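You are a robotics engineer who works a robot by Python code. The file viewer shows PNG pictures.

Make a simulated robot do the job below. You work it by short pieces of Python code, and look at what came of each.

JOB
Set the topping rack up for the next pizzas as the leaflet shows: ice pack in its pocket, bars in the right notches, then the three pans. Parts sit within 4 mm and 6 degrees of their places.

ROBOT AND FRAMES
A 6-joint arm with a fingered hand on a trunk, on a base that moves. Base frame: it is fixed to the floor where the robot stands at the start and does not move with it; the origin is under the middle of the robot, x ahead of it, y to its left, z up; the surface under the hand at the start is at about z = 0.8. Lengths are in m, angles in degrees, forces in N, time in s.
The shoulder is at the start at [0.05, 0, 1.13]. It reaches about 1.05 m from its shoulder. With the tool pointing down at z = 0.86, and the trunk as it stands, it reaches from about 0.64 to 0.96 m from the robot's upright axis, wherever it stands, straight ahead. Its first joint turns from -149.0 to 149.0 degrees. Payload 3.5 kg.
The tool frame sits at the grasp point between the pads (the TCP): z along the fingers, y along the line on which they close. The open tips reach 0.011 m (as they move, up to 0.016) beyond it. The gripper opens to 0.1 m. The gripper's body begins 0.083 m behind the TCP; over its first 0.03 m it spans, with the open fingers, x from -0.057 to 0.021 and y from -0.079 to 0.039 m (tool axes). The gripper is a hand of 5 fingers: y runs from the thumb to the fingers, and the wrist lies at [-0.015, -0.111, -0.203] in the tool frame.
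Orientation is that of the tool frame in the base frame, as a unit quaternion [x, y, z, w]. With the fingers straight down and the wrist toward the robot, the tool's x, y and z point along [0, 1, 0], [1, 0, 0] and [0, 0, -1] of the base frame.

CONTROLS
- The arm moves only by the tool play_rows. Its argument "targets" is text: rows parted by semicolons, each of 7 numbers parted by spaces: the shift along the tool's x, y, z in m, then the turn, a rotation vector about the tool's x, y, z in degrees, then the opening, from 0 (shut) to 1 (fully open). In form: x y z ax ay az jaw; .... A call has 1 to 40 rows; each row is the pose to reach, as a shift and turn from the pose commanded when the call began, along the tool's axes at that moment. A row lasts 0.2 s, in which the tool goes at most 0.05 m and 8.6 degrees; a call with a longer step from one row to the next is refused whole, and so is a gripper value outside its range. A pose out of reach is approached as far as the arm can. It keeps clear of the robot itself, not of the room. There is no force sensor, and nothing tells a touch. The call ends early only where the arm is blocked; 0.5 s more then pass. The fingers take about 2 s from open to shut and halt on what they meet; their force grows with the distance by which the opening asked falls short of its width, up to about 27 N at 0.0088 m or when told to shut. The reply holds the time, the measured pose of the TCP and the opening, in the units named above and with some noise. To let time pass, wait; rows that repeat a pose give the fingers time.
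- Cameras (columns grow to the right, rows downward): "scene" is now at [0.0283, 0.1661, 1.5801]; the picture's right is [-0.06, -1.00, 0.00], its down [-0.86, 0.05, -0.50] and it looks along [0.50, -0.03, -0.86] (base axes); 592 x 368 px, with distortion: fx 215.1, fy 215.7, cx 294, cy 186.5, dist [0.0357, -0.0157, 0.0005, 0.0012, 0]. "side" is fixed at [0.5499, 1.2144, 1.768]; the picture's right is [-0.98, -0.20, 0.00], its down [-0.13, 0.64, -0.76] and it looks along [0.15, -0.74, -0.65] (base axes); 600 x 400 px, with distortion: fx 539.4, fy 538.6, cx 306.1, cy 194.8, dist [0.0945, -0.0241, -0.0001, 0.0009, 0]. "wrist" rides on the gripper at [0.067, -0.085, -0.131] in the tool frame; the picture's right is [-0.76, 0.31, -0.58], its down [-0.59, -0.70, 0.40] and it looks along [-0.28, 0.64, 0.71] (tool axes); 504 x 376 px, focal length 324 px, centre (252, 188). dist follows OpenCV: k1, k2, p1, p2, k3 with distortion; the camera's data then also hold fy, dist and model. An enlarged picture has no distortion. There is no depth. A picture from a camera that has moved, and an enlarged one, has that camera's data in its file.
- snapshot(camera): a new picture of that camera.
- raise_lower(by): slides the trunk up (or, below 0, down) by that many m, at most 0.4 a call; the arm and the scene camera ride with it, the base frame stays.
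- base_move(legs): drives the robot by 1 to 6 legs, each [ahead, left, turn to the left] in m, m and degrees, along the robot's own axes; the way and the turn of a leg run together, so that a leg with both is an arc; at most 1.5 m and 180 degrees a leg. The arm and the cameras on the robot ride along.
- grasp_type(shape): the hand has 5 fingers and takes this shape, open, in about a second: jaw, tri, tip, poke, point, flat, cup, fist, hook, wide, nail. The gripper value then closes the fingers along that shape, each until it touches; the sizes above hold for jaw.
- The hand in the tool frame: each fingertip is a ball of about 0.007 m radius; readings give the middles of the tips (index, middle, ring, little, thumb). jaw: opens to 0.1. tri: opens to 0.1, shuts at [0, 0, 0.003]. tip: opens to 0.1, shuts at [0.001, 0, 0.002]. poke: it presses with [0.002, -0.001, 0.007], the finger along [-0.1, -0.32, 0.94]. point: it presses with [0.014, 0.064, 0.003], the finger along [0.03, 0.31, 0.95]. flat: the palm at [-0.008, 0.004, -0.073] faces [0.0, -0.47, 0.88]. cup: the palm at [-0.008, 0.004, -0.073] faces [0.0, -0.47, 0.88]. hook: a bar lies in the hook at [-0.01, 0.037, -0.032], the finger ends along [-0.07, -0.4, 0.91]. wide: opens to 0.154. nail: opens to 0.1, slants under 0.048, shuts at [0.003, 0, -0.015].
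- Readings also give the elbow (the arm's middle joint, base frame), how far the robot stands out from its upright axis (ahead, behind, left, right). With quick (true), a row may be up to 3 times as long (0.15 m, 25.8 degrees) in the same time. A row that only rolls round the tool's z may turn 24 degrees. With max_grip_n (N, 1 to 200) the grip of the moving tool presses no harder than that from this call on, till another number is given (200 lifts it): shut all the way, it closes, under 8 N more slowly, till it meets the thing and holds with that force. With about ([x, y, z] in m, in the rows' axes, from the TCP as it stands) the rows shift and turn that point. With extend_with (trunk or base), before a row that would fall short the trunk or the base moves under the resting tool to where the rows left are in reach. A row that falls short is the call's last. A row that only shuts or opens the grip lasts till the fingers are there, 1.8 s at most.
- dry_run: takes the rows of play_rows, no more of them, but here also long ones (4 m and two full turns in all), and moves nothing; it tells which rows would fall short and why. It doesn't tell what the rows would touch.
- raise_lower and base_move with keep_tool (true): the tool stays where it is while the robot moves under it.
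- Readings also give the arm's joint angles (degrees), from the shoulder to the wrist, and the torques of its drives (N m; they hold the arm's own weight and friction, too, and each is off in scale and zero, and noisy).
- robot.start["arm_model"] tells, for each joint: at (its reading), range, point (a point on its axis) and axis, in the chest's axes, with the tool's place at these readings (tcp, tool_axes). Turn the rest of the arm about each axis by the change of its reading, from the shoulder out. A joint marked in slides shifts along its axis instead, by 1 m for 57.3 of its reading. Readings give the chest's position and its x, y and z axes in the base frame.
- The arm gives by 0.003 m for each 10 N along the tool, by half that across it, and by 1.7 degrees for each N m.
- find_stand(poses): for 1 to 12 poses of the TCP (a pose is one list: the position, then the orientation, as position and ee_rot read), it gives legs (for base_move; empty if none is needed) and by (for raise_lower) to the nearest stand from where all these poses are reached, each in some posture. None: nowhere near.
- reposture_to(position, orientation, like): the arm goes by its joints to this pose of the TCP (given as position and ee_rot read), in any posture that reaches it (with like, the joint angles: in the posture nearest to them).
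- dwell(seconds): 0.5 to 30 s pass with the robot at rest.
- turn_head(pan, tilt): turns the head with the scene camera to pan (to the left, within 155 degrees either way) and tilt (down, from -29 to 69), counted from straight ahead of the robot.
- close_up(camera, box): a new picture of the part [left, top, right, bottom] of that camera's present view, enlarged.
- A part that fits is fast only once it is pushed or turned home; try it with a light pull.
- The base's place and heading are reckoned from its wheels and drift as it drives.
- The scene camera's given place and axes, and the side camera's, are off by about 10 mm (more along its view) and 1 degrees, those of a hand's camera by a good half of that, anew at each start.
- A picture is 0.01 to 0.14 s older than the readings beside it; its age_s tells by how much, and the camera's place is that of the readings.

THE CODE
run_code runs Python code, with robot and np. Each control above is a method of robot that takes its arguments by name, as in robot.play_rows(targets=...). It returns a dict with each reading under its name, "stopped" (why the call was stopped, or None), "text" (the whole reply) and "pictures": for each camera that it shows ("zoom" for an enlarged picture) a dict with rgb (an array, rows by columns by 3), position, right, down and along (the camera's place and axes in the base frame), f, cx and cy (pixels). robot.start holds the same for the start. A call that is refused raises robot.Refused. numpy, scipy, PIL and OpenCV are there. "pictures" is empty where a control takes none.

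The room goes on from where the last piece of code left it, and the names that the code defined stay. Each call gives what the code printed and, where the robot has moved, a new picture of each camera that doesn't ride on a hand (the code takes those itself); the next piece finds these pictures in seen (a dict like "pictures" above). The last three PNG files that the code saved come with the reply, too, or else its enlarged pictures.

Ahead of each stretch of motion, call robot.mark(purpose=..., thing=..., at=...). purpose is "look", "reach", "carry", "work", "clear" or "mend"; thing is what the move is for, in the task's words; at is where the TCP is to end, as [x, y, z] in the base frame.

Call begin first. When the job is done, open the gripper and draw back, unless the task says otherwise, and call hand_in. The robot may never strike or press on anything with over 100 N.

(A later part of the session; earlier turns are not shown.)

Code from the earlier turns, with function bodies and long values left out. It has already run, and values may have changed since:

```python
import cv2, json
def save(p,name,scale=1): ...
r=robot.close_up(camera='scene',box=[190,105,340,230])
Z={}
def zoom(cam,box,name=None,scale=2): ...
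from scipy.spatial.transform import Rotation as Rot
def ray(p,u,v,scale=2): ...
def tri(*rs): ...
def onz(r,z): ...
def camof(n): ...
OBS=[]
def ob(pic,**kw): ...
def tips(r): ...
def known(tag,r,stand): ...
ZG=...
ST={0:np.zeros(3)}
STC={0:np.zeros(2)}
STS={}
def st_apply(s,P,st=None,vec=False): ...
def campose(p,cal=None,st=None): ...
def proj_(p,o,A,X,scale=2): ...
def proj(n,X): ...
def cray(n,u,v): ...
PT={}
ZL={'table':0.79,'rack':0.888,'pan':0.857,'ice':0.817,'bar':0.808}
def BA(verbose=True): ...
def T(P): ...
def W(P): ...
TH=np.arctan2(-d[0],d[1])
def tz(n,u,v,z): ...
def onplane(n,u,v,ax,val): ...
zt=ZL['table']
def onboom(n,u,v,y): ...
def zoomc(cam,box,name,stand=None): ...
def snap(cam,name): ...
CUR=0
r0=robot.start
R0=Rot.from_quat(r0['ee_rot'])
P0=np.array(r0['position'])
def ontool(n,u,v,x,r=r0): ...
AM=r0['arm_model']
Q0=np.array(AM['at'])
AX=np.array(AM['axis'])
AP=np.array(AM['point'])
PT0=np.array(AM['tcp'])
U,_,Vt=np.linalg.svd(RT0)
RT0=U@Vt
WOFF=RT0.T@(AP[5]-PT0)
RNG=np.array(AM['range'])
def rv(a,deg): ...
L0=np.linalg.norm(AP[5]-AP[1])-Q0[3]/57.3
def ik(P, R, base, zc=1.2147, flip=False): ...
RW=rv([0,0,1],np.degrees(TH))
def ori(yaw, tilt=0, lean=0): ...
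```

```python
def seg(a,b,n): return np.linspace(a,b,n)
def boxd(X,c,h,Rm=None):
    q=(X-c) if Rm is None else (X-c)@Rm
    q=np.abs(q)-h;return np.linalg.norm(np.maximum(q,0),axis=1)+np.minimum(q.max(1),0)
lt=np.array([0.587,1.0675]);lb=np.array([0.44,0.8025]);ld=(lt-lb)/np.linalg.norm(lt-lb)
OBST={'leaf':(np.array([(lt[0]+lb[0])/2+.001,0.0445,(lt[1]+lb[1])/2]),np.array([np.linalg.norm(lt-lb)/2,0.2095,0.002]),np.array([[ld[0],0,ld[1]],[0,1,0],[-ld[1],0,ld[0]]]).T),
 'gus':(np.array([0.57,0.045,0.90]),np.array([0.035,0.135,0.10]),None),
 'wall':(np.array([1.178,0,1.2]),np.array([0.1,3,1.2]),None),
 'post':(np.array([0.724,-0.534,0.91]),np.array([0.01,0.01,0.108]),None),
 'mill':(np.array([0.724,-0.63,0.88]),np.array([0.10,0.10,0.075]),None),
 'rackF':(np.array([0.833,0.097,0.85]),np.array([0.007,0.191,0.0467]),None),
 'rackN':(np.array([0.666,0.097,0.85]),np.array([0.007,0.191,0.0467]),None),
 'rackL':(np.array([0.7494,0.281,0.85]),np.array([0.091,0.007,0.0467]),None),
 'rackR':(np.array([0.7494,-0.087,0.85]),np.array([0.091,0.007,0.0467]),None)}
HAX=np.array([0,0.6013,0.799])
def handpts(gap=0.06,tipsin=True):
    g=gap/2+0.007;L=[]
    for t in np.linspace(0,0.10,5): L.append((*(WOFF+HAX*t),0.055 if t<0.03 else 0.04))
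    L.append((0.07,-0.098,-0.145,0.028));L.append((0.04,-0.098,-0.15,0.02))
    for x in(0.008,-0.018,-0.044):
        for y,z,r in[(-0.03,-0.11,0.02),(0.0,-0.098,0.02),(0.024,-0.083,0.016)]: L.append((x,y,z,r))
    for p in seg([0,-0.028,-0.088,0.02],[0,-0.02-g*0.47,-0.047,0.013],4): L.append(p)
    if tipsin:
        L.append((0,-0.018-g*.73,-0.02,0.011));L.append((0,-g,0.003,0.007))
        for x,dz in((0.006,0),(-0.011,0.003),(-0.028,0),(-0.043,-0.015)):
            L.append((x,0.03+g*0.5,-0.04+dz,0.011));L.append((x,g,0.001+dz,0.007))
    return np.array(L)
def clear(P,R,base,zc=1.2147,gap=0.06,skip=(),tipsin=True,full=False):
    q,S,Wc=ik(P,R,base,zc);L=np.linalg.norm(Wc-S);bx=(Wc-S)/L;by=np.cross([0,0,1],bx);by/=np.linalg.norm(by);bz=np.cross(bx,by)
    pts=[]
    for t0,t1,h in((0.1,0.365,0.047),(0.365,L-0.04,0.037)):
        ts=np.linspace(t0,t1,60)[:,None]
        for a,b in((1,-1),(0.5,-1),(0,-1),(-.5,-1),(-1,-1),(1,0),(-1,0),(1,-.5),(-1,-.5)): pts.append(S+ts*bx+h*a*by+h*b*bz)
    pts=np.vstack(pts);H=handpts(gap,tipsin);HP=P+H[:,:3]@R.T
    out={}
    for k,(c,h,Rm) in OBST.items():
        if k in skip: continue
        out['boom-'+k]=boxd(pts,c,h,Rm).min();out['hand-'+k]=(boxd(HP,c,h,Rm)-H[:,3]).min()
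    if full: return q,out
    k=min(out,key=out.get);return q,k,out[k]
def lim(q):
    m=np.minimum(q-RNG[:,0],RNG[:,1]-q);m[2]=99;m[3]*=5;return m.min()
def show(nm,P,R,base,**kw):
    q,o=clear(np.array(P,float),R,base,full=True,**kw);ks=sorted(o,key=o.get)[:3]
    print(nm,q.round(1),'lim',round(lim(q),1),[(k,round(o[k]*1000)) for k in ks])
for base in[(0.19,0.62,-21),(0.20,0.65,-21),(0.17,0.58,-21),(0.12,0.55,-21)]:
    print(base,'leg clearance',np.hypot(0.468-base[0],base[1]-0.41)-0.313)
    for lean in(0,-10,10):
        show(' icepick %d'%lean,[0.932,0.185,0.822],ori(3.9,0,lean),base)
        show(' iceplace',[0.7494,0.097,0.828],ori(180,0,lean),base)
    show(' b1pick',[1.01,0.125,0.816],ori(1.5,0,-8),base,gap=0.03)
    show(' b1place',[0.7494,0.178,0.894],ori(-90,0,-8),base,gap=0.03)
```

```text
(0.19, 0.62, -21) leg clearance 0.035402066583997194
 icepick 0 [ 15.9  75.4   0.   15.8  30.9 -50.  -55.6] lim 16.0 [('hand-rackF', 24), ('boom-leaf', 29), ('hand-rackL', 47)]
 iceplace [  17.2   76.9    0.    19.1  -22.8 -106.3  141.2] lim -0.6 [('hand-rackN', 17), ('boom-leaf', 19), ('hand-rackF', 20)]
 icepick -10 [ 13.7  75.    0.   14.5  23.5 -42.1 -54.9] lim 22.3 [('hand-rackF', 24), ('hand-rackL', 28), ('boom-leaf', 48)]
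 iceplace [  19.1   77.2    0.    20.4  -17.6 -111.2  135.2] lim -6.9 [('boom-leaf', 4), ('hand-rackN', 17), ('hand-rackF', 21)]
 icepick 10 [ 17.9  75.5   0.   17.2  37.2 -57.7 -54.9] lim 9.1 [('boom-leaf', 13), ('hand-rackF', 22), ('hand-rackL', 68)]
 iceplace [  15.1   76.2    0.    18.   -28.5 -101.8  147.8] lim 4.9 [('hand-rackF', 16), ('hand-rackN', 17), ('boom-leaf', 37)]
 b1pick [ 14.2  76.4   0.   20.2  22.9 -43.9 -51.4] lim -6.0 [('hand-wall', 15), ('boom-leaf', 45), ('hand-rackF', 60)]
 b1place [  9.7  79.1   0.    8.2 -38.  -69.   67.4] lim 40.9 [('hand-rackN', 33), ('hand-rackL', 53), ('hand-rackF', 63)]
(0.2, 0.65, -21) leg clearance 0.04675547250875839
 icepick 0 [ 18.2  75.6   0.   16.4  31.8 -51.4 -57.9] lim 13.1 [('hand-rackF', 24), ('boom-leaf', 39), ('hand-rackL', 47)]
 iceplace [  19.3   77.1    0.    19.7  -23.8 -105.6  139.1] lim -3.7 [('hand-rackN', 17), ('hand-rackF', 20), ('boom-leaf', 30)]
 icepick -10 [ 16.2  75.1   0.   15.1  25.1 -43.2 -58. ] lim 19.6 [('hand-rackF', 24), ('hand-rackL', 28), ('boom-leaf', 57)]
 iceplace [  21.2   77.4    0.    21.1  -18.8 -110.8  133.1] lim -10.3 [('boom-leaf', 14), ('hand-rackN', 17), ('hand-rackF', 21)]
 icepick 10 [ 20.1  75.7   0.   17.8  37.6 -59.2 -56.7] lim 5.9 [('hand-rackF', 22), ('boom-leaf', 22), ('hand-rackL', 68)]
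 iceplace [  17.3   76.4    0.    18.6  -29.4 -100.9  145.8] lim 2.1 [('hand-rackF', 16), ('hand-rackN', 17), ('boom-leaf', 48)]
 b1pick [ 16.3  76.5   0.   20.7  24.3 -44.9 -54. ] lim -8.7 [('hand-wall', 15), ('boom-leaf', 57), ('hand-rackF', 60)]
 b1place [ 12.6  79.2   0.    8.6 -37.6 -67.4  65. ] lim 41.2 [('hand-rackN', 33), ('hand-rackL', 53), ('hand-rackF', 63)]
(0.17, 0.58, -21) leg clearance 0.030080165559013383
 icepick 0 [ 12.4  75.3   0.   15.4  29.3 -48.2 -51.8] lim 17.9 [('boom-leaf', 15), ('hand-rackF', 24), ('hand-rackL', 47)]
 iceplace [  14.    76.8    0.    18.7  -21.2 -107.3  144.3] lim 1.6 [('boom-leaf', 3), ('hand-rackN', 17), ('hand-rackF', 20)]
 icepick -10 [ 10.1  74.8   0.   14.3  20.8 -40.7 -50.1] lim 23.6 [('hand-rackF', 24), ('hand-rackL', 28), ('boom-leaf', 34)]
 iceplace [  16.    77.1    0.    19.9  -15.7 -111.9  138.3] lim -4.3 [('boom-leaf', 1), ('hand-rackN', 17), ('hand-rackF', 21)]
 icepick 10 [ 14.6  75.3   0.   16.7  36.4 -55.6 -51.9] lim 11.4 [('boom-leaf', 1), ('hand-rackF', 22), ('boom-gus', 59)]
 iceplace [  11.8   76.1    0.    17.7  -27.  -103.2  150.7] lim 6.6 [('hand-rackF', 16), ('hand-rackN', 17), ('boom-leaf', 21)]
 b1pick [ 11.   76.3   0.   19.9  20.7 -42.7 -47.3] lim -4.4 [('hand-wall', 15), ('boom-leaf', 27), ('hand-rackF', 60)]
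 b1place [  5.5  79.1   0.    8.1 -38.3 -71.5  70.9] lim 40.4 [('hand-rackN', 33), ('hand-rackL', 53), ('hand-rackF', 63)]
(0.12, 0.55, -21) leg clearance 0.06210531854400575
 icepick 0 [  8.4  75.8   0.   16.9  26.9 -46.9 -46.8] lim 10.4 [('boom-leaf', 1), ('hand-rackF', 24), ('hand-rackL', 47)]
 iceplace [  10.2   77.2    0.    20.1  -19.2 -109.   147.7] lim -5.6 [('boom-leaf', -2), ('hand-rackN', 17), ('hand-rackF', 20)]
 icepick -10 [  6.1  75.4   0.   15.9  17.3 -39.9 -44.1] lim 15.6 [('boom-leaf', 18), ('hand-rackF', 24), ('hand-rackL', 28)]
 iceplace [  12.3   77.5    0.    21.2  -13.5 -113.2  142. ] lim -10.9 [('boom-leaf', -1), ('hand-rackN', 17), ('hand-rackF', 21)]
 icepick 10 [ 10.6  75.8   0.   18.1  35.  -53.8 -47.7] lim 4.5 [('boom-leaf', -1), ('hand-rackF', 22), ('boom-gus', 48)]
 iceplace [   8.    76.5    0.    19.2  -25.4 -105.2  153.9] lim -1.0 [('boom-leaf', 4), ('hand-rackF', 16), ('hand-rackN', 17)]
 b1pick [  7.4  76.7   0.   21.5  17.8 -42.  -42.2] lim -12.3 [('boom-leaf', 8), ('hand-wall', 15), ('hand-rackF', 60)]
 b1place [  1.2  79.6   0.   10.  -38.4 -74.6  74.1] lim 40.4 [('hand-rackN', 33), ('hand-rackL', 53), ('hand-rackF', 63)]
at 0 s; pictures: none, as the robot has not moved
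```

```python
HD=-np.degrees(TH)
for base in[(0.21,0.63,HD),(0.22,0.64,HD),(0.225,0.65,HD)]:
    print(base,'leg clearance',np.hypot(0.468-base[0],base[1]-0.41)-0.313)
    lean=5
    show(' icepick',[0.932,0.185,0.822],ori(3.9,0,lean),base)
    show(' iceplace',[0.7494,0.097,0.828],ori(180,0,lean),base)
    show(' iceplace hi',[0.7494,0.097,0.94],ori(180,0,lean),base)
    for tl,ln,dy in[(0,-8,0.0),(0,-8,0.02),(-4,-10,0.01),(-5,-14,0.01)]:
        show(' b1pick %s'%((tl,ln,dy),),[1.01,0.114+dy,0.817],ori(1.5,tl,ln),base,gap=0.03)
print()
for base in[(0.11,-0.3,HD),(0.11,-0.25,0),(0.11,-0.3,10),(0.12,-0.2,0)]:
    print(base)
    show(' b2pick',[0.751,-0.204,0.817],ori(88,0,-5),base,gap=0.03)
    show(' b2place',[0.7494,0.070,0.895],ori(90,0,-5),base,gap=0.03)
    show(' olpick',[0.928,-0.329,0.865],ori(90,0,0),base,gap=0.12)
    show(' olplace',[0.7494,0.232,0.903],ori(90,0,0),base,gap=0.106,tipsin=False)
    show(' cornpick',[0.957,-0.133,0.865],ori(1.4,0,0),base,gap=0.12,tipsin=False)
    show(' cornplace',[0.7494,0.124,0.903],ori(90,0,0),base,gap=0.106,tipsin=False)
    show(' redpick',[0.551,-0.342,0.865],ori(88,0,0),base,gap=0.106)
    show(' redpick',[0.551,-0.342,0.865],ori(-2,0,0),base,gap=0.106)
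    show(' redplace',[0.7494,-0.011,0.90],ori(90,0,0),base,gap=0.106,tipsin=False)
```

```text
(0.21, 0.63, np.float64(-21.247557453948858)) leg clearance 0.026063415897380482
 icepick [ 18.2  75.3   0.   15.9  34.7 -54.6 -57. ] lim 15.3 [('hand-rackF', 23), ('boom-leaf', 28), ('hand-rackL', 57)]
 iceplace [  17.4   76.4    0.    18.   -26.2 -103.2  143.2] lim 5.0 [('hand-rackN', 17), ('hand-rackF', 18), ('boom-leaf', 35)]
 iceplace hi [  17.4   84.5    0.    16.9  -27.3 -110.4  139.4] lim 4.6 [('hand-rackN', 48), ('hand-rackF', 50), ('boom-leaf', 73)]
 b1pick (0, -8, 0.0) [ 16.   76.4   0.   20.   24.3 -44.7 -54. ] lim -4.8 [('hand-wall', 15), ('boom-leaf', 47), ('hand-rackF', 60)]
 b1pick (0, -8, 0.02) [ 14.8  76.2   0.   19.3  23.6 -44.1 -52.6] lim -1.5 [('hand-wall', 15), ('boom-leaf', 57), ('hand-rackF', 60)]
 b1pick (-4, -10, 0.01) [ 15.7  75.5   0.   19.   28.2 -40.2 -58.2] lim 0.2 [('hand-wall', 18), ('hand-rackF', 46), ('boom-leaf', 49)]
 b1pick (-5, -14, 0.01) [ 15.1  75.    0.   18.4  26.9 -36.5 -59.4] lim 2.9 [('hand-wall', 19), ('hand-rackF', 39), ('boom-leaf', 54)]
(0.22, 0.64, np.float64(-21.247557453948858)) leg clearance 0.025236603578027927
 icepick [ 19.3  75.3   0.   15.9  35.  -55.2 -58.1] lim 15.6 [('hand-rackF', 23), ('boom-leaf', 32), ('hand-rackL', 57)]
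 iceplace [  18.4   76.4    0.    17.9  -26.7 -102.7  142.2] lim 5.4 [('hand-rackN', 17), ('hand-rackF', 18), ('boom-leaf', 41)]
 iceplace hi [  18.4   84.5    0.    16.9  -27.7 -109.9  138.4] lim 5.1 [('hand-rackN', 48), ('hand-rackF', 50), ('boom-leaf', 76)]
 b1pick (0, -8, 0.0) [ 17.   76.4   0.   19.9  25.  -45.1 -55.2] lim -4.3 [('hand-wall', 15), ('boom-leaf', 53), ('hand-rackF', 60)]
 b1pick (0, -8, 0.02) [ 15.8  76.2   0.   19.2  24.3 -44.5 -53.9] lim -0.9 [('hand-wall', 15), ('hand-rackF', 60), ('boom-leaf', 62)]
 b1pick (-4, -10, 0.01) [ 16.7  75.4   0.   18.9  29.  -40.7 -59.5] lim 0.7 [('hand-wall', 18), ('hand-rackF', 46), ('boom-leaf', 54)]
 b1pick (-5, -14, 0.01) [ 16.1  75.    0.   18.3  27.8 -36.9 -61. ] lim 3.4 [('hand-wall', 19), ('hand-rackF', 39), ('hand-rackL', 57)]
(0.225, 0.65, np.float64(-21.247557453948858)) leg clearance 0.02853916320094252
 icepick [ 20.2  75.4   0.   16.   35.3 -55.7 -58.9] lim 14.8 [('hand-rackF', 23), ('boom-leaf', 36), ('hand-rackL', 57)]
 iceplace [  19.2   76.5    0.    18.1  -27.  -102.4  141.5] lim 4.6 [('hand-rackN', 17), ('hand-rackF', 18), ('boom-leaf', 45)]
 iceplace hi [  19.2   84.5    0.    17.   -28.1 -109.5  137.6] lim 5.5 [('hand-rackN', 48), ('hand-rackF', 50), ('boom-leaf', 78)]
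 b1pick (0, -8, 0.0) [ 17.7  76.4   0.   20.   25.4 -45.5 -56.2] lim -5.0 [('hand-wall', 15), ('boom-leaf', 57), ('hand-rackF', 60)]
 b1pick (0, -8, 0.02) [ 16.6  76.2   0.   19.3  24.8 -44.8 -54.9] lim -1.5 [('hand-wall', 15), ('hand-rackF', 60), ('boom-leaf', 67)]
 b1pick (-4, -10, 0.01) [ 17.5  75.5   0.   19.   29.5 -41.1 -60.5] lim 0.1 [('hand-wall', 18), ('hand-rackF', 46), ('boom-leaf', 59)]
 b1pick (-5, -14, 0.01) [ 16.9  75.    0.   18.4  28.5 -37.3 -62.1] lim 2.8 [('hand-wall', 19), ('hand-rackF', 39), ('hand-rackL', 57)]

(0.11, -0.3, np.float64(-21.247557453948858))
 b2pick [ -21.6   71.7    0.     7.9   39.5  -70.1 -102.7] lim 33.7 [('hand-rackR', 58), ('hand-rackF', 68), ('hand-rackN', 87)]
 b2place [-46.5  79.9   0.   10.4  35.3 -63.  -78.2] lim 41.9 [('boom-leaf', 21), ('hand-rackF', 31), ('hand-gus', 42)]
 olpick [ -12.5   79.5    0.    18.8   36.5  -86.8 -103.3] lim 0.9 [('hand-wall', 80), ('boom-post', 91), ('hand-mill', 94)]
 olplace [-57.1  81.7   0.   15.9  33.4 -62.3 -64.8] lim 15.5 [('boom-leaf', 28), ('hand-gus', 61), ('hand-leaf', 64)]
 cornpick [-34.9  78.3   0.   14.  -11.  -42.4  18. ] lim 25.0 [('boom-leaf', 18), ('hand-rackR', 65), ('hand-rackF', 65)]
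 cornplace [-49.9  81.    0.   12.6  35.4 -65.8 -71.9] lim 31.9 [('boom-leaf', 28), ('hand-gus', 61), ('hand-leaf', 64)]
 redpick [  -2.8   71.     0.    -1.6   35.5  -84.3 -114.3] lim -8.2 [('hand-mill', 89), ('hand-leaf', 113), ('hand-post', 120)]
 redpick [-14.3  62.6   0.   -9.2   6.8 -25.9 -10.1] lim -45.8 [('hand-leaf', 107), ('hand-mill', 133), ('hand-post', 161)]
 redplace [-39.2  80.    0.    9.6  37.2 -71.3 -81.6] lim 42.0 [('boom-leaf', 27), ('hand-rackR', 41), ('hand-gus', 61)]
(0.11, -0.25, 0)
 b2pick [   6.3   71.7    0.     7.9   39.   -74.1 -107.9] lim 33.7 [('hand-rackR', 58), ('hand-rackF', 68), ('hand-rackN', 87)]
 b2place [-19.6  79.4   0.    8.8  36.6 -65.8 -83.4] lim 41.4 [('boom-leaf', 21), ('hand-rackF', 31), ('hand-gus', 42)]
 olpick [  13.6   79.6    0.    19.4   35.8  -89.8 -107.1] lim -1.9 [('hand-wall', 80), ('hand-mill', 94), ('boom-post', 104)]
 olplace [-31.6  81.2   0.   13.6  34.6 -64.3 -69.1] lim 27.1 [('boom-leaf', 28), ('hand-gus', 61), ('hand-leaf', 64)]
 cornpick [ -8.3  78.    0.   13.1  -6.3 -41.3  10.2] lim 29.6 [('boom-leaf', 16), ('hand-rackR', 65), ('hand-rackF', 65)]
 cornplace [-23.5  80.6   0.   10.7  36.4 -68.4 -76.6] lim 41.3 [('boom-leaf', 29), ('hand-gus', 61), ('hand-leaf', 64)]
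 redpick [  26.9   71.9    0.    -0.4   33.1  -89.5 -120.4] lim -1.9 [('hand-mill', 89), ('hand-leaf', 113), ('hand-post', 120)]
 redpick [ 20.3  63.7   0.   -8.5  22.2 -29.9 -34.3] lim -42.6 [('hand-leaf', 107), ('hand-mill', 133), ('hand-post', 161)]
 redplace [-12.   79.7   0.    8.4  37.6 -74.6 -86.7] lim 40.4 [('boom-leaf', 28), ('hand-rackR', 41), ('hand-gus', 61)]
(0.11, -0.3, 10)
 b2pick [  12.3   71.6    0.     7.8   39.4  -71.7 -104.9] lim 33.6 [('hand-rackR', 58), ('hand-rackF', 68), ('hand-rackN', 87)]
 b2place [-13.1  79.6   0.    9.6  35.8 -64.  -80.2] lim 41.6 [('boom-leaf', 21), ('hand-rackF', 31), ('hand-gus', 42)]
 olpick [  20.8   79.5    0.    18.9   36.3  -88.  -104.9] lim 0.3 [('hand-wall', 80), ('hand-mill', 94), ('boom-post', 96)]
 olplace [-24.3  81.5   0.   14.9  33.9 -63.  -66.5] lim 20.6 [('boom-leaf', 28), ('hand-gus', 61), ('hand-leaf', 64)]
 cornpick [ -1.6  78.1   0.   13.5  -9.2 -41.9  15. ] lim 27.4 [('boom-leaf', 16), ('hand-rackR', 65), ('hand-rackF', 65)]
 cornplace [-16.7  80.8   0.   11.8  35.8 -66.8 -73.7] lim 36.2 [('boom-leaf', 29), ('hand-gus', 61), ('hand-leaf', 64)]
 redpick [  32.    71.3    0.    -1.3   34.5  -86.4 -116.9] lim -6.4 [('hand-mill', 89), ('hand-leaf', 113), ('hand-post', 120)]
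 redpick [ 22.4  62.8   0.   -9.1  14.  -26.9 -20.9] lim -45.3 [('hand-leaf', 107), ('hand-mill', 133), ('hand-post', 161)]
 redplace [ -5.6  79.9   0.    9.   37.4 -72.5 -83.6] lim 41.9 [('boom-leaf', 28), ('hand-rackR', 41), ('hand-gus', 61)]
(0.12, -0.2, 0)
 b2pick [  11.3   71.6    0.     7.8   38.4  -77.  -111.8] lim 33.6 [('hand-rackR', 58), ('hand-rackF', 68), ('boom-leaf', 76)]
 b2place [-15.4  79.    0.    7.4  37.3 -67.9 -87.3] lim 36.9 [('boom-leaf', 22), ('hand-rackF', 31), ('hand-gus', 42)]
 olpick [  17.3   79.7    0.    19.6   35.1  -91.8 -110. ] lim -3.0 [('hand-wall', 80), ('hand-mill', 94), ('boom-post', 114)]
 olplace [-28.4  80.8   0.   11.7  35.5 -65.8 -72.2] lim 36.7 [('boom-leaf', 29), ('hand-gus', 61), ('hand-leaf', 64)]
 cornpick [ -4.2  77.7   0.   12.2  -2.6 -40.8   4.2] lim 33.9 [('boom-leaf', 17), ('hand-rackR', 65), ('hand-rackF', 65)]
 cornplace [-19.7  80.2   0.    9.2  37.  -70.3 -80. ] lim 42.2 [('boom-leaf', 30), ('hand-gus', 61), ('hand-leaf', 64)]
 redpick [  32.9   72.5    0.     0.5   31.2  -93.1 -125. ] lim 2.5 [('hand-mill', 89), ('hand-leaf', 113), ('hand-post', 120)]
 redpick [ 29.6  64.6   0.   -7.9  29.6 -34.4 -47.8] lim -39.4 [('hand-leaf', 107), ('hand-mill', 133), ('hand-post', 161)]
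 redplace [ -7.5  79.4   0.    7.4  37.7 -77.  -90.5] lim 37.0 [('boom-leaf', 29), ('hand-rackR', 41), ('hand-gus', 61)]
at 0 s; pictures: none, as the robot has not moved
```

```python
print([onplane('c6',*uv,0,0.47) for uv in[(945,322),(880,275),(815,232),(966,316),(900,268),(835,220)]])
def rep2tab(P,stand=None): return T(st_apply(CUR if stand is None else stand,np.array(P,float)))
def Rst(stand=None): return rv([0,0,1],np.degrees(ST[CUR if stand is None else stand][2]-TH))
def pose(r,stand=None): return rep2tab(r['position'],stand),Rst(stand)@Rot.from_quat(r['ee_rot']).as_matrix()
def tab2rep(P): 
    o=rep2tab([0,0,0]);return Rst().T@(np.array(P,float)-o)
def ytl(R):
    M=R@np.eye(3);B0=np.array([[0,1,0],[1,0,0],[0,0,-1.]]).T
    e=Rot.from_matrix(B0.T@M).as_euler('ZYX',degrees=True)
    return np.array([-e[0],e[2],e[1]])
print(ytl(ori(33,5,-7)))
def basepose(r):
    c=rep2tab(r['chest position']);ax=Rst()@np.array(r['chest axes'][0]);return (c[0],c[1],np.degrees(np.arctan2(ax[1],ax[0]))),c[2]
def read(n=4):
    rs=[robot.snapshot(camera='wrist') for _ in range(n)];r=dict(rs[-1])
    r['position']=np.mean([x['position'] for x in rs],0);r['ee_rot']=Rot.from_quat([x['ee_rot'] for x in rs]).mean().as_quat()
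    for k in('fingertips','joint torques','chest position','finger_gap'): r[k]=np.mean([x[k] for x in rs],0)
    r['sd']=np.std([x['position'] for x in rs],0);return r
def status(r=None):
    r=r or read();P,R=pose(r);print('t',r['time'],'TCP',P,'ytl',ytl(R).round(2),'gap',round(float(r['finger_gap']),4),'q',r['joint angles'],'tq',np.round(r['joint torques'],2),'base',np.round(basepose(r)[0],4),round(basepose(r)[1],4));return r
r=status();print(r['sd'],r.keys())
def plan(start,wps,smooth=0.5):
    # waypoints: (xyz, ytl, jaw, speed m/s[, turn deg/s]); corners are rounded by a moving average
    K=[np.array([*start[0],*start[1],start[2]],float)];ts=[0]
    for w in wps:
        k=np.array([*w[0],*w[1],w[2]],float);d=k-K[-1];wr=w[4] if len(w)>4 else 38
        ts.append(ts[-1]+max(np.linalg.norm(d[:3])/w[3],np.linalg.norm(d[3:6])/wr,abs(d[6])*2.0,0.02));K.append(k)
    K=np.array(K);n=int(np.ceil((ts[-1]+smooth)/0.2));tt=np.arange(1,n+1)*(ts[-1]+smooth)/n
    return np.array([[np.mean(np.interp(t-np.linspace(0,smooth,21),ts,K[:,j])) for j in range(7)] for t in tt])
def rows(path,P,R):
    out=[]
    for k in path:
        d=R.T@(k[:3]-P);a=Rot.from_matrix(R.T@ori(*k[3:6])).as_rotvec(degrees=True)
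        out.append(' '.join('%.5f'%v for v in d)+' '+' '.join('%.3f'%v for v in a)+' %.3f'%np.clip(k[6],0,1))
    return '; '.join(out)
def check(path,r,gapmax=0.1,skip=(),tipsin=True):
    base,zc=basepose(r);worst={};ml=(99,None)
    for i,k in enumerate(path):
        q,o=clear(k[:3],ori(*k[3:6]),base,zc,gap=max(k[6]*gapmax,0.0),skip=skip,tipsin=tipsin,full=True)
        for a,v in o.items():
            if v<worst.get(a,(9,))[0]: worst[a]=(v,i)
        if lim(q)<ml[0]: ml=(lim(q),i,q.round(1))
    print(len(path),'rows; lim',ml,[(a,round(worst[a][0]*1000),worst[a][1]) for a in sorted(worst,key=lambda a:worst[a][0])[:4]])
```

```text
[array([0.47  , 0.4047, 0.0151]), array([0.47  , 0.4046, 0.406 ]), array([0.47  , 0.4086, 0.6406]), array([ 0.47  ,  0.3705, -0.0073]), array([0.47  , 0.3781, 0.3999]), array([0.47  , 0.382 , 0.6512])]
[33.  5. -7.]
Traceback (most recent call last):
  File "code16", line 21, in <module>
    r=status();print(r['sd'],r.keys())
  File "code16", line 20, in status
    r=r or read();P,R=pose(r);print('t',r['time'],'TCP',P,'ytl',ytl(R).round(2),'gap',round(float(r['finger_gap']),4),'q',r['joint angles'],'tq',np.round(r['joint torques'],2),'base',np.round(basepose(r)[0],4),round(basepose(r)[1],4));return r
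           ~~~~^^
  File "code16", line 16, in read
    r['position']=np.mean([x['position'] for x in rs],0);r['ee_rot']=Rot.from_quat([x['ee_rot'] for x in rs]).mean().as_quat()
                           ~^^^^^^^^^^^^
KeyError: 'position'
at 0 s; pictures: none, as the robot has not moved
```

```python
x=robot.snapshot(camera='wrist');print({k:v for k,v in x.items() if k!='pictures'});print({k:v for k,v in x['pictures']['wrist'].items() if k!='rgb'})
x=robot.dry_run(targets='0 0 -0.01 0 0 0 1');print(x)
print([a for a in dir(robot) if not a.startswith('_')])
print([robot.snapshot(camera='wrist')['pictures']['wrist']['position'] for _ in range(4)])
```

```text
{'stopped': None, 'text': 'taken', 'taken': ''}
{'position': array([ 0.6317, -0.1253,  1.2225]), 'right': array([ 0.3056, -0.7577,  0.5766]), 'down': array([-0.7039, -0.5876, -0.3992]), 'along': array([ 0.6412, -0.2839, -0.7129]), 'f': 324.5, 'cx': 252.0, 'cy': 188.0, 'age_s': 0.042}
{'stopped': None, 'text': 'every row is in reach\nfingertips at the last pose, as now bent (base frame): [[0.772, -0.187, 1.101], [0.774, -0.204, 1.097], [0.774, -0.221, 1.101], [0.77, -0.236, 1.122], [0.659, -0.193, 1.098]]', 'every row is in reach': '', 'fingertips at the last pose, as now bent (base frame)': [[0.772, -0.187, 1.101], [0.774, -0.204, 1.097], [0.774, -0.221, 1.101], [0.77, -0.236, 1.122], [0.659, -0.193, 1.098]], 'pictures': {}}
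['Refused', 'start']
[array([ 0.6317, -0.1253,  1.2225]), array([ 0.6317, -0.1253,  1.2225]), array([ 0.6317, -0.1253,  1.2225]), array([ 0.6317, -0.1253,  1.2225])]
at 0 s; pictures: scene, side
```

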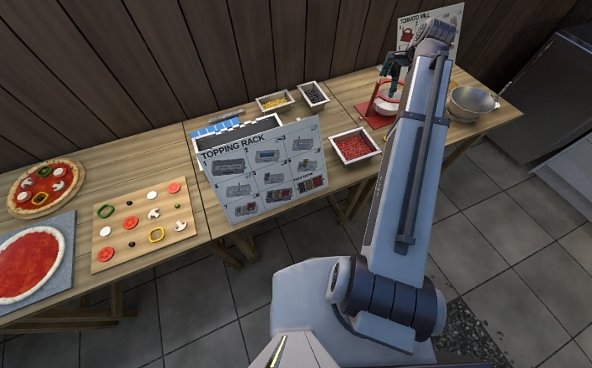

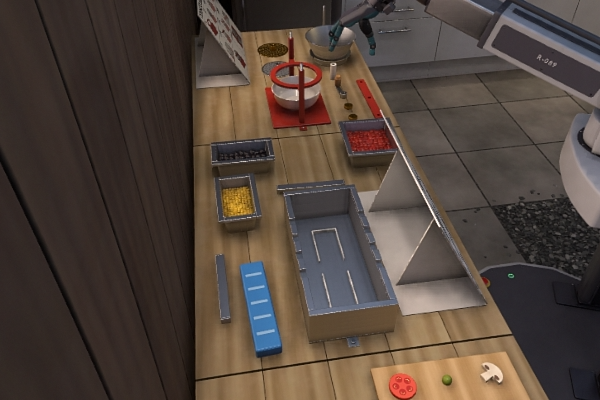

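```python
def status(r):
    P,R=pose(r);print('t',r['time'],'stopped',r['stopped'],'TCP',P,'ytl',ytl(R).round(2),'gap',r['finger_gap'],'q',r['joint angles'],'tq',r['joint torques'],'base',np.round(basepose(r)[0],4),round(basepose(r)[1],4));return r
robot.mark(purpose='reach',thing='ice pack',at=[float(v) for v in W([0.932,0.185,0.823])])
last=status(robot.raise_lower(by=0.085))
a=W([0.08,0.50,0]);b=W([0.215,0.635,0])-a
last=robot.base_move(legs=[[float(a[0]),float(a[1]),0],[float(b[0]),float(b[1]),0]])
print(last['text'])
CUR=1;ST[1]=np.zeros(3);STC[1]=np.array(last['robot x, y, heading'][:2]);STS[1]=np.array([0.02,0.02,0.03])
status(last)
snap('wrist','w1')
```

```text
t 1.4 stopped None TCP [ 0.5977 -0.4392  1.177 ] ytl [-21.25   0.     0.  ] gap 0.0997 q [20.5, 105.4, 0.0, 7.8, 12.9, -70.7, -20.9] tq [0.72, 17.42, 2.26, 8.91, 0.22, 0.73, 0.0] base [ -0.001    0.0013 -21.2476] 1.2158
time: 6.1
position: [0.6861, 0.4806, 1.1767]
ee_rot: [0.705, 0.709, -0.001, 0.001]
finger_gap: 0.0997
shape: jaw
fingertips: [[0.0059, 0.0553, 0.0009], [-0.0112, 0.0572, 0.0035], [-0.0285, 0.0574, 0.0002], [-0.0435, 0.0532, -0.0209], [-0.0002, -0.058, 0.0023]]
joint angles: [20.5, 105.6, 0.0, 7.8, 12.9, -70.7, -20.9]
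joint torques: [1.15, 18.42, 2.37, 8.75, 0.25, 0.7, 0.02]
elbow: [0.4866, 0.4976, 1.3509]
trunk travel left (down, up): [-0.709, 0.001]
robot x, y, heading: [-0.0292, 0.6695, 0.3]
stands out: [0.788, 0.349, 0.31, 0.315]
chest position: [-0.0333, 0.6694, 1.2147]
chest axes: [[1.0, 0.0055, 0.0005], [-0.0055, 1.0, -0.0005], [-0.0005, 0.0005, 1.0]]
head pan, tilt: [-3.2, 59.9]
t 6.1 stopped None TCP [0.8136 0.1993 1.1767] ytl [-20.92   0.    -0.16] gap 0.0997 q [20.5, 105.6, 0.0, 7.8, 12.9, -70.7, -20.9] tq [1.15, 18.42, 2.37, 8.75, 0.25, 0.7, 0.02] base [  0.2116   0.636  -20.9324] 1.2147
at 6 s; pictures: scene, side, w1.png
```

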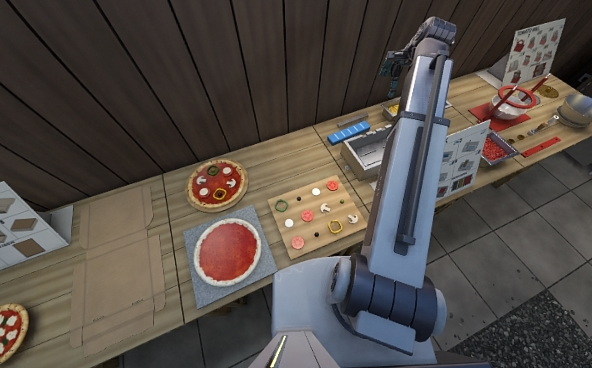

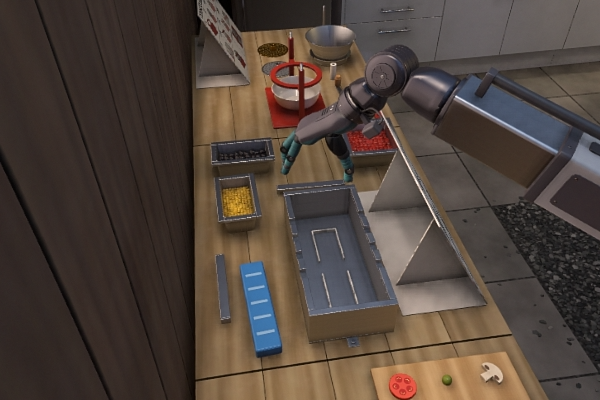

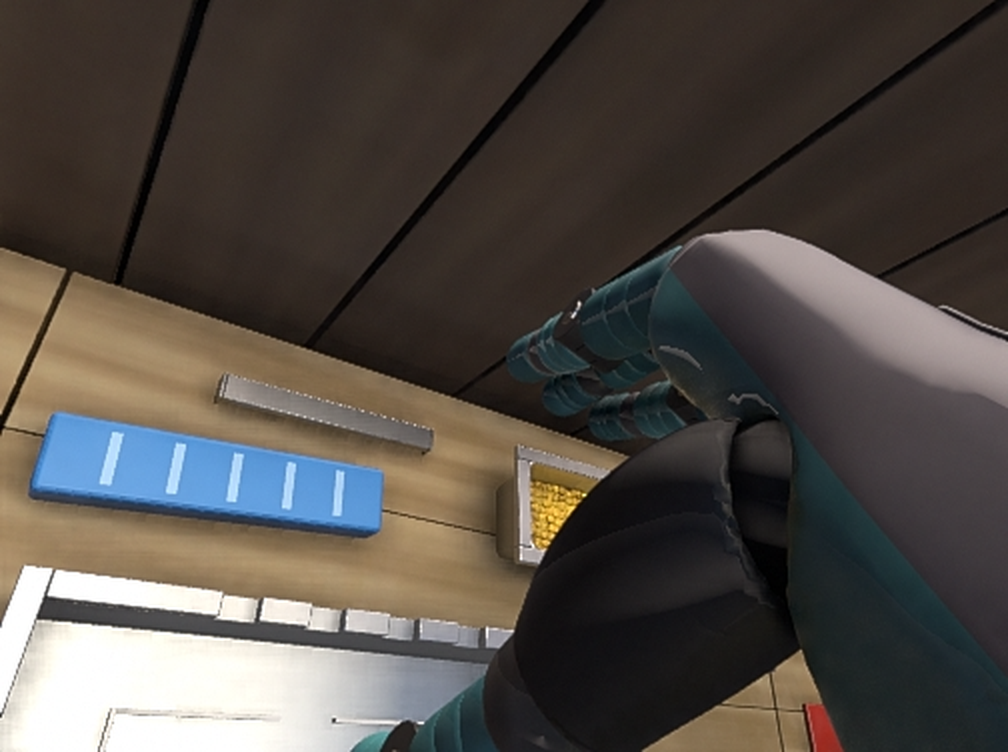

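```python
zoomc('scene',[310,105,410,185],'c8');zoomc('side',[270,115,370,190],'s9');zoomc('wrist',[0,170,280,376],'w2');known('f1',last,1)
print(proj('s9',[st_apply(1,t) for t in tips(last)]))
```

```text
[[228.7988 625.259 ]
 [241.2026 574.4219]
 [262.2408 498.5176]
 [302.5871 351.9615]
 [901.0654 693.1181]]
at 6 s; pictures: c8.png, s9.png, w2.png
```

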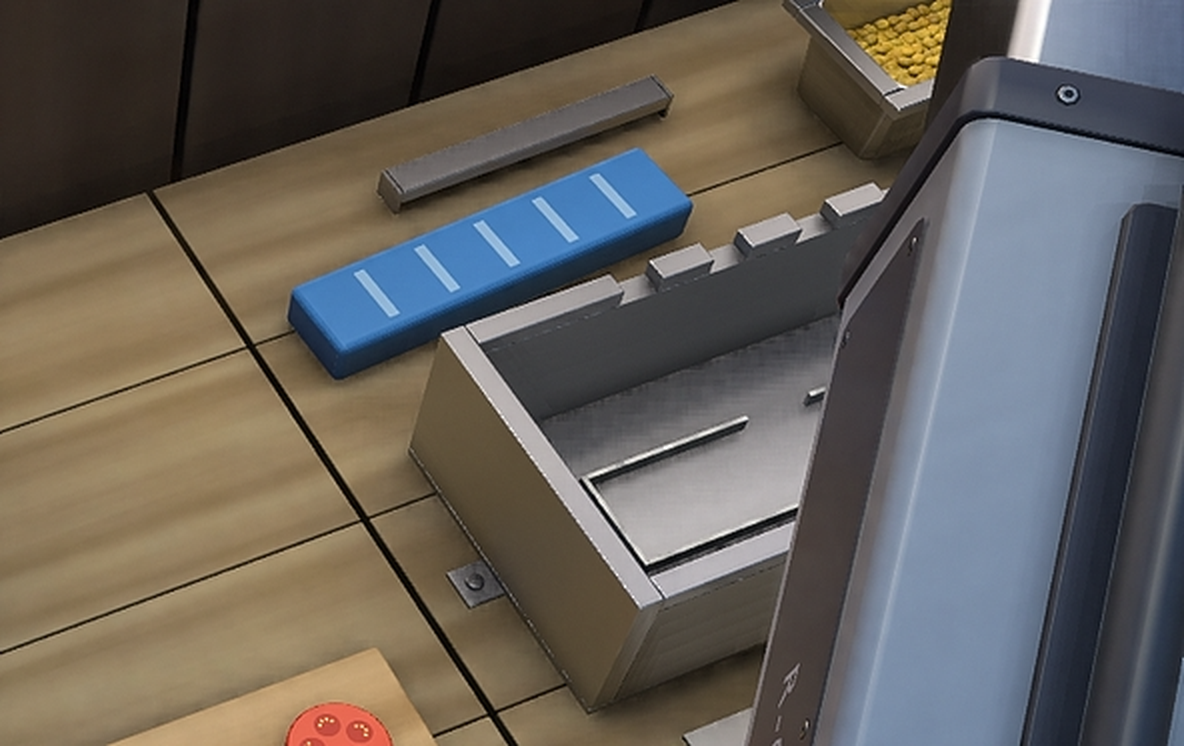

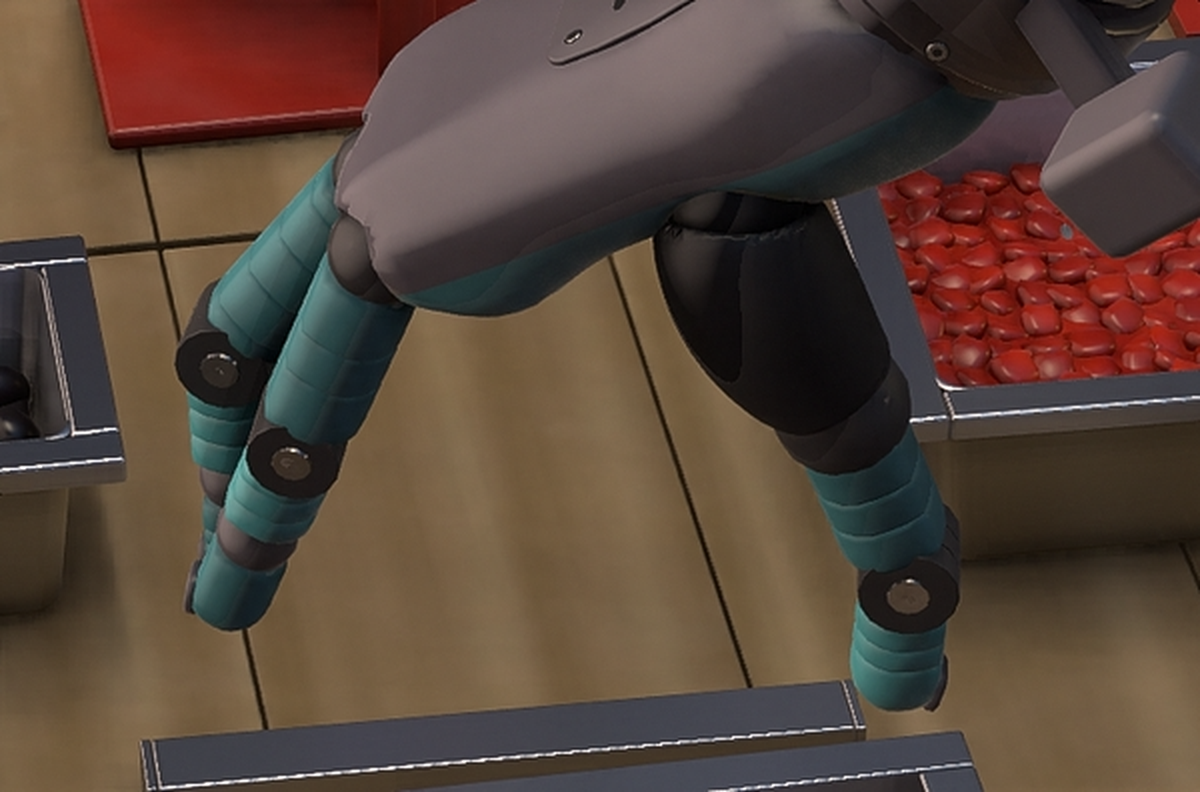

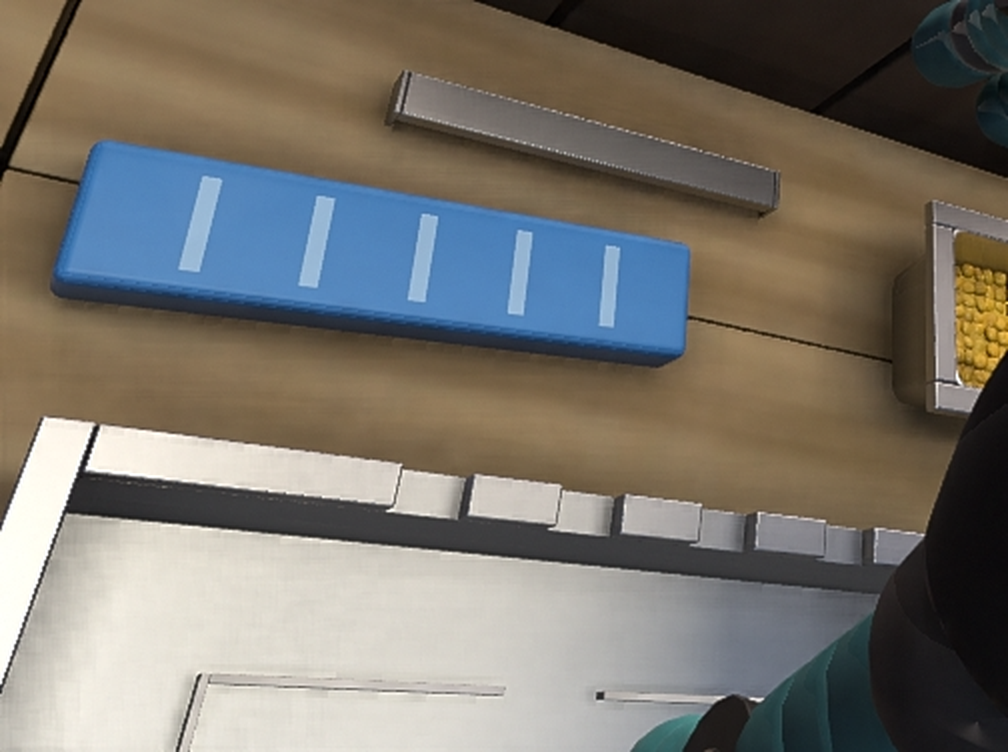

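```python
ob('s9',f1i=(235,589,4),f1t=(895,666,4),T1=(160,244))
ob('c8',kFL=(441,333),kNL=(640,606),n1L=(609,274),n1R=(648,261),n2L=(699,243),n2R=(737,229),n3L=(785,213),n3R=(823,199),n4L=(870,182),
   i5FL=(353,273),i5FR=(364,269),i5NL=(389,317),i5NR=(400,313),i3FL=(473,224),i3FR=(483,221),i3NL=(510,267),i3NR=(520,263),i1FL=(589,177),i1FR=(599,173),i1NL=(627,218),i1NR=(637,214),
   b1FL=(382,171),b1FR=(654,73),b1NR=(672,96),b1NLb=(395,213),T3=(497,710),T6=(364,518),T7=(252,345),cNL=(893,111,3),pFL=(579,479),pNL=(645,567))
ob('w2',kFL=(43,417),n1L=(402,464),n1R=(472,474),n2L=(562,485),n2R=(624,494),n3L=(701,504),n3R=(757,512),n4L=(826,521),n4R=(874,528),
   i5FL=(202,176),i5FR=(222,179),i5NL=(178,269),i5NR=(199,272),i3FL=(422,213),i3FR=(439,216),i3NL=(408,300),i3NR=(425,302),i1FL=(606,245),i1FR=(620,248),i1NL=(599,326),i1NR=(613,328),
   b1FL=(403,69),b1FR=(780,172),b1NR=(778,204),b1NL=(392,108),cFL=(932,201),cNL=(931,405),T7=(3,168,3),pFL=(198,674))
ZG['table']+=['T6','T7'];ZG['ice']=[k for k in set(o[1] for o in OBS) if k[0]=='i'];ZG['rail']=['pFL','pNL','pFR','pNR'];ZL['rail']=0.815
ob('s5',pFR=(393,492),pNR=(607,466))
s,idx,off=BA()
def summary():
    global KC,KY
    K=np.array([T(PT[k]) for k in('kFL','kFR','kNL','kNR')]);KC=K.mean(0);d=K[0]+K[2]-K[1]-K[3];KY=np.degrees(np.arctan2(-d[0],d[1]))
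    print('rack centre',KC,'yaw',KY,'L',np.linalg.norm(d)/2,'W',np.linalg.norm(K[0]+K[1]-K[2]-K[3])/2)
    print('notches',[(T(PT['n%dL'%i])[1]+T(PT['n%dR'%i])[1])/2 for i in(1,2,3,4)])
    print('pocket',[T(PT[k]) for k in ZG['rail']])
    for nm,ks in[('ice',['i5FL','i1FR','i5NL','i1NR']),('b1',['b1FL','b1FR','b1NL','b1NR']),('b2',['b2FL','b2FR','b2NL','b2NR'])]+[(a,[a+'FL',a+'FR',a+'NL',a+'NR']) for a in 'ocr']:
        K=np.array([T(PT[k]) for k in ks]);d=K[0]+K[2]-K[1]-K[3];e=K[0]+K[1]-K[2]-K[3]
        print(nm,K.mean(0),'yaw',round(np.degrees(np.arctan2(-d[0],d[1])),2),round(np.degrees(np.arctan2(e[1],e[0])),2),'dY',round(np.linalg.norm(d)/2,4),'dX',round(np.linalg.norm(e)/2,4))
summary();status(last)
```

```text
resid c8.png T3 [-4.4  0.3]
cost 49.540528655732956 225
scene [-0.6349 -1.7148 -4.1693] [-0.2329 -0.4559 -0.4997]
side [ 1.0748 -1.5246  0.0072] [ 0.0822 -0.0871 -0.0096]
wrist [ 8.148  -5.7937  3.5243] [-0.0688 -0.2557 -0.2439]
{0: (array([0., 0.]), np.float64(0.0)), 1: (array([ 1.2801, -4.3305]), np.float64(-0.06248265087059808))} {'table': np.float64(0.801611966478543), 'rack': np.float64(0.8955939271183719), 'pan': np.float64(0.8654136493357901), 'ice': np.float64(0.8289354389760258), 'bar': np.float64(0.8177991134042389), 'rail': np.float64(0.8134187550011271)}
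rack centre [0.7491 0.0969 0.8956] yaw 0.025782618997485043 L 0.3822372907701371 W 0.18112253300026002
notches [np.float64(0.17764891191669696), np.float64(0.12372518774692058), np.float64(0.07004774298707411), np.float64(0.01621982135852347)]
pocket [array([0.7796, 0.2209, 0.8134]), array([0.7172, 0.2202, 0.8134]), array([ 0.7803, -0.028 ,  0.8134]), array([ 0.7175, -0.0284,  0.8134])]
ice [0.9319 0.1848 0.8289] yaw 3.9 3.64 dY 0.1663 dX 0.0366
b1 [1.0092 0.1142 0.8178] yaw 1.57 -0.37 dY 0.1898 dX 0.0199
b2 [ 0.7513 -0.2041  0.8178] yaw -3.24 -1.7 dY 0.0199 dX 0.1896
o [ 0.9277 -0.3293  0.8654] yaw -0.39 -0.37 dY 0.1052 dX 0.1743
c [ 0.9563 -0.1327  0.8654] yaw 1.52 1.21 dY 0.1746 dX 0.1055
r [ 0.5511 -0.3424  0.8655] yaw -2.05 -2.07 dY 0.1743 dX 0.1595
t 6.1 stopped None TCP [0.8128 0.1941 1.1767] ytl [-20.99   0.    -0.16] gap 0.0997 q [20.5, 105.6, 0.0, 7.8, 12.9, -70.7, -20.9] tq [1.15, 18.42, 2.37, 8.75, 0.25, 0.7, 0.02] base [  0.2112   0.6315 -20.9949] 1.2147
at 6 s; pictures: none, as the robot has not moved
```

```python
CMD=None  # commanded pose, in the reported frame
def cmdpose():
    if CMD is None: return pose(last)
    return rep2tab(CMD[0]),Rst()@CMD[1]
JAW=1.0;YAW=-21
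def cur():
    P,R=cmdpose();e=ytl(R);e[0]+=360*np.round((YAW-e[0])/360);return P,e,JAW
def run(path,dry=True,**kw):
    global last,CMD,JAW,YAW
    for i in range(0,len(path),40):
        part=path[i:i+40];P,R=cmdpose();t=rows(part,P,R)
        if dry:
            d=robot.dry_run(targets=t)['text']
            if not d.startswith('every row'): print('DRY:',d);return None
        last=robot.play_rows(targets=t,**kw);k=part[-1]
        CMD=(tab2rep(k[:3]),Rst().T@ori(*k[3:6]));JAW=k[6];YAW=k[3]
        if last['stopped']: print(last['text']);CMD=None;break
    status(last);print('error',(pose(last)[0]-path[-1][:3])*1000);return last
def mark(p,t,at): robot.mark(purpose=p,thing=t,at=[round(float(v),4) for v in tab2rep(at)])
G=np.array([0.9317,0.1875,0.822]);E=(3.8,0,5)
path=plan(cur(),[(G+[0,0,0.10],E,0.76,0.2),(G+[0,0,0.03],E,0.76,0.14),(G,E,0.76,0.07)])
check(path,last)
mark('reach','ice pack',G)
run(path)
known('f2',last,1);print(last['fingertips'])
snap('wrist','w3');zoomc('side',[205,215,335,365],'s10');zoomc('scene',[310,95,400,165],'c9')
```

```text
Traceback (most recent call last):
  File "code21", line 21, in <module>
    path=plan(cur(),[(G+[0,0,0.10],E,0.76,0.2),(G+[0,0,0.03],E,0.76,0.14),(G,E,0.76,0.07)])
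         ^^^^
NameError: name 'plan' is not defined
at 6 s; pictures: none, as the robot has not moved
```

```python
def plan(start,wps,smooth=0.5):
    K=[np.array([*start[0],*start[1],start[2]],float)];ts=[0]
    for w in wps:
        k=np.array([*w[0],*w[1],w[2]],float);d=k-K[-1];wr=w[4] if len(w)>4 else 38
        ts.append(ts[-1]+max(np.linalg.norm(d[:3])/w[3],np.linalg.norm(d[3:6])/wr,abs(d[6])*2.0,0.02));K.append(k)
    K=np.array(K);n=int(np.ceil((ts[-1]+smooth)/0.2));tt=np.arange(1,n+1)*(ts[-1]+smooth)/n
    return np.array([[np.mean(np.interp(t-np.linspace(0,smooth,21),ts,K[:,j])) for j in range(7)] for t in tt])
def rows(path,P,R):
    out=[]
    for k in path:
        d=R.T@(k[:3]-P);a=Rot.from_matrix(R.T@ori(*k[3:6])).as_rotvec(degrees=True)
        out.append(' '.join('%.5f'%v for v in d)+' '+' '.join('%.3f'%v for v in a)+' %.3f'%np.clip(k[6],0,1))
    return '; '.join(out)
def check(path,r,gapmax=0.1,skip=(),tipsin=True):
    base,zc=basepose(r);worst={};ml=(99,None)
    for i,k in enumerate(path):
        q,o=clear(k[:3],ori(*k[3:6]),base,zc,gap=max(k[6]*gapmax,0.0),skip=skip,tipsin=tipsin,full=True)
        for a,v in o.items():
            if v<worst.get(a,(9,))[0]: worst[a]=(v,i)
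        if lim(q)<ml[0]: ml=(round(lim(q),1),i,q.round(1))
    print(len(path),'rows; lim',ml,[(a,round(worst[a][0]*1000),worst[a][1]) for a in sorted(worst,key=lambda a:worst[a][0])[:4]])
    return min(v[0] for v in worst.values()),ml[0]
G=np.array([0.9317,0.1875,0.822]);E=(3.8,0,5)
path=plan(cur(),[(G+[0,0,0.12],E,0.76,0.2),(G+[0,0,0.03],E,0.76,0.14),(G,E,0.76,0.07)])
c,l=check(path,last)
assert c>0.012 and l>1
mark('reach','ice pack',G)
run(path)
known('f2',last,1);print(last['fingertips'])
snap('wrist','w3');zoomc('side',[205,215,335,365],'s10');zoomc('scene',[310,95,400,165],'c9')
```

```text
15 rows; lim (np.float64(15.8), 14, array([ 18.5,  75.3,   0. ,  15.8,  34.7, -54.6, -57. ])) [('hand-rackF', 23, 14), ('boom-leaf', 29, 11), ('hand-rackL', 56, 14), ('hand-wall', 80, 9)]
t 9.6 stopped None TCP [0.9316 0.1878 0.8215] ytl [ 3.64 -0.1   4.96] gap 0.0763 q [18.4, 75.4, 0.0, 15.8, 34.5, -54.5, -56.7] tq [1.19, 21.53, 2.34, -6.51, 0.65, 0.32, 0.0] base [  0.2102   0.6304 -20.9892] 1.2138
error [-0.0923  0.3206 -0.5   ]
[[0.0058, 0.0452, 0.0026], [-0.0104, 0.0451, 0.0036], [-0.0273, 0.0456, 0.002], [-0.0423, 0.0447, -0.0171], [-0.0006, -0.0459, 0.0031]]
at 10 s; pictures: scene, side, w3.png, s10.png, c9.png
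```

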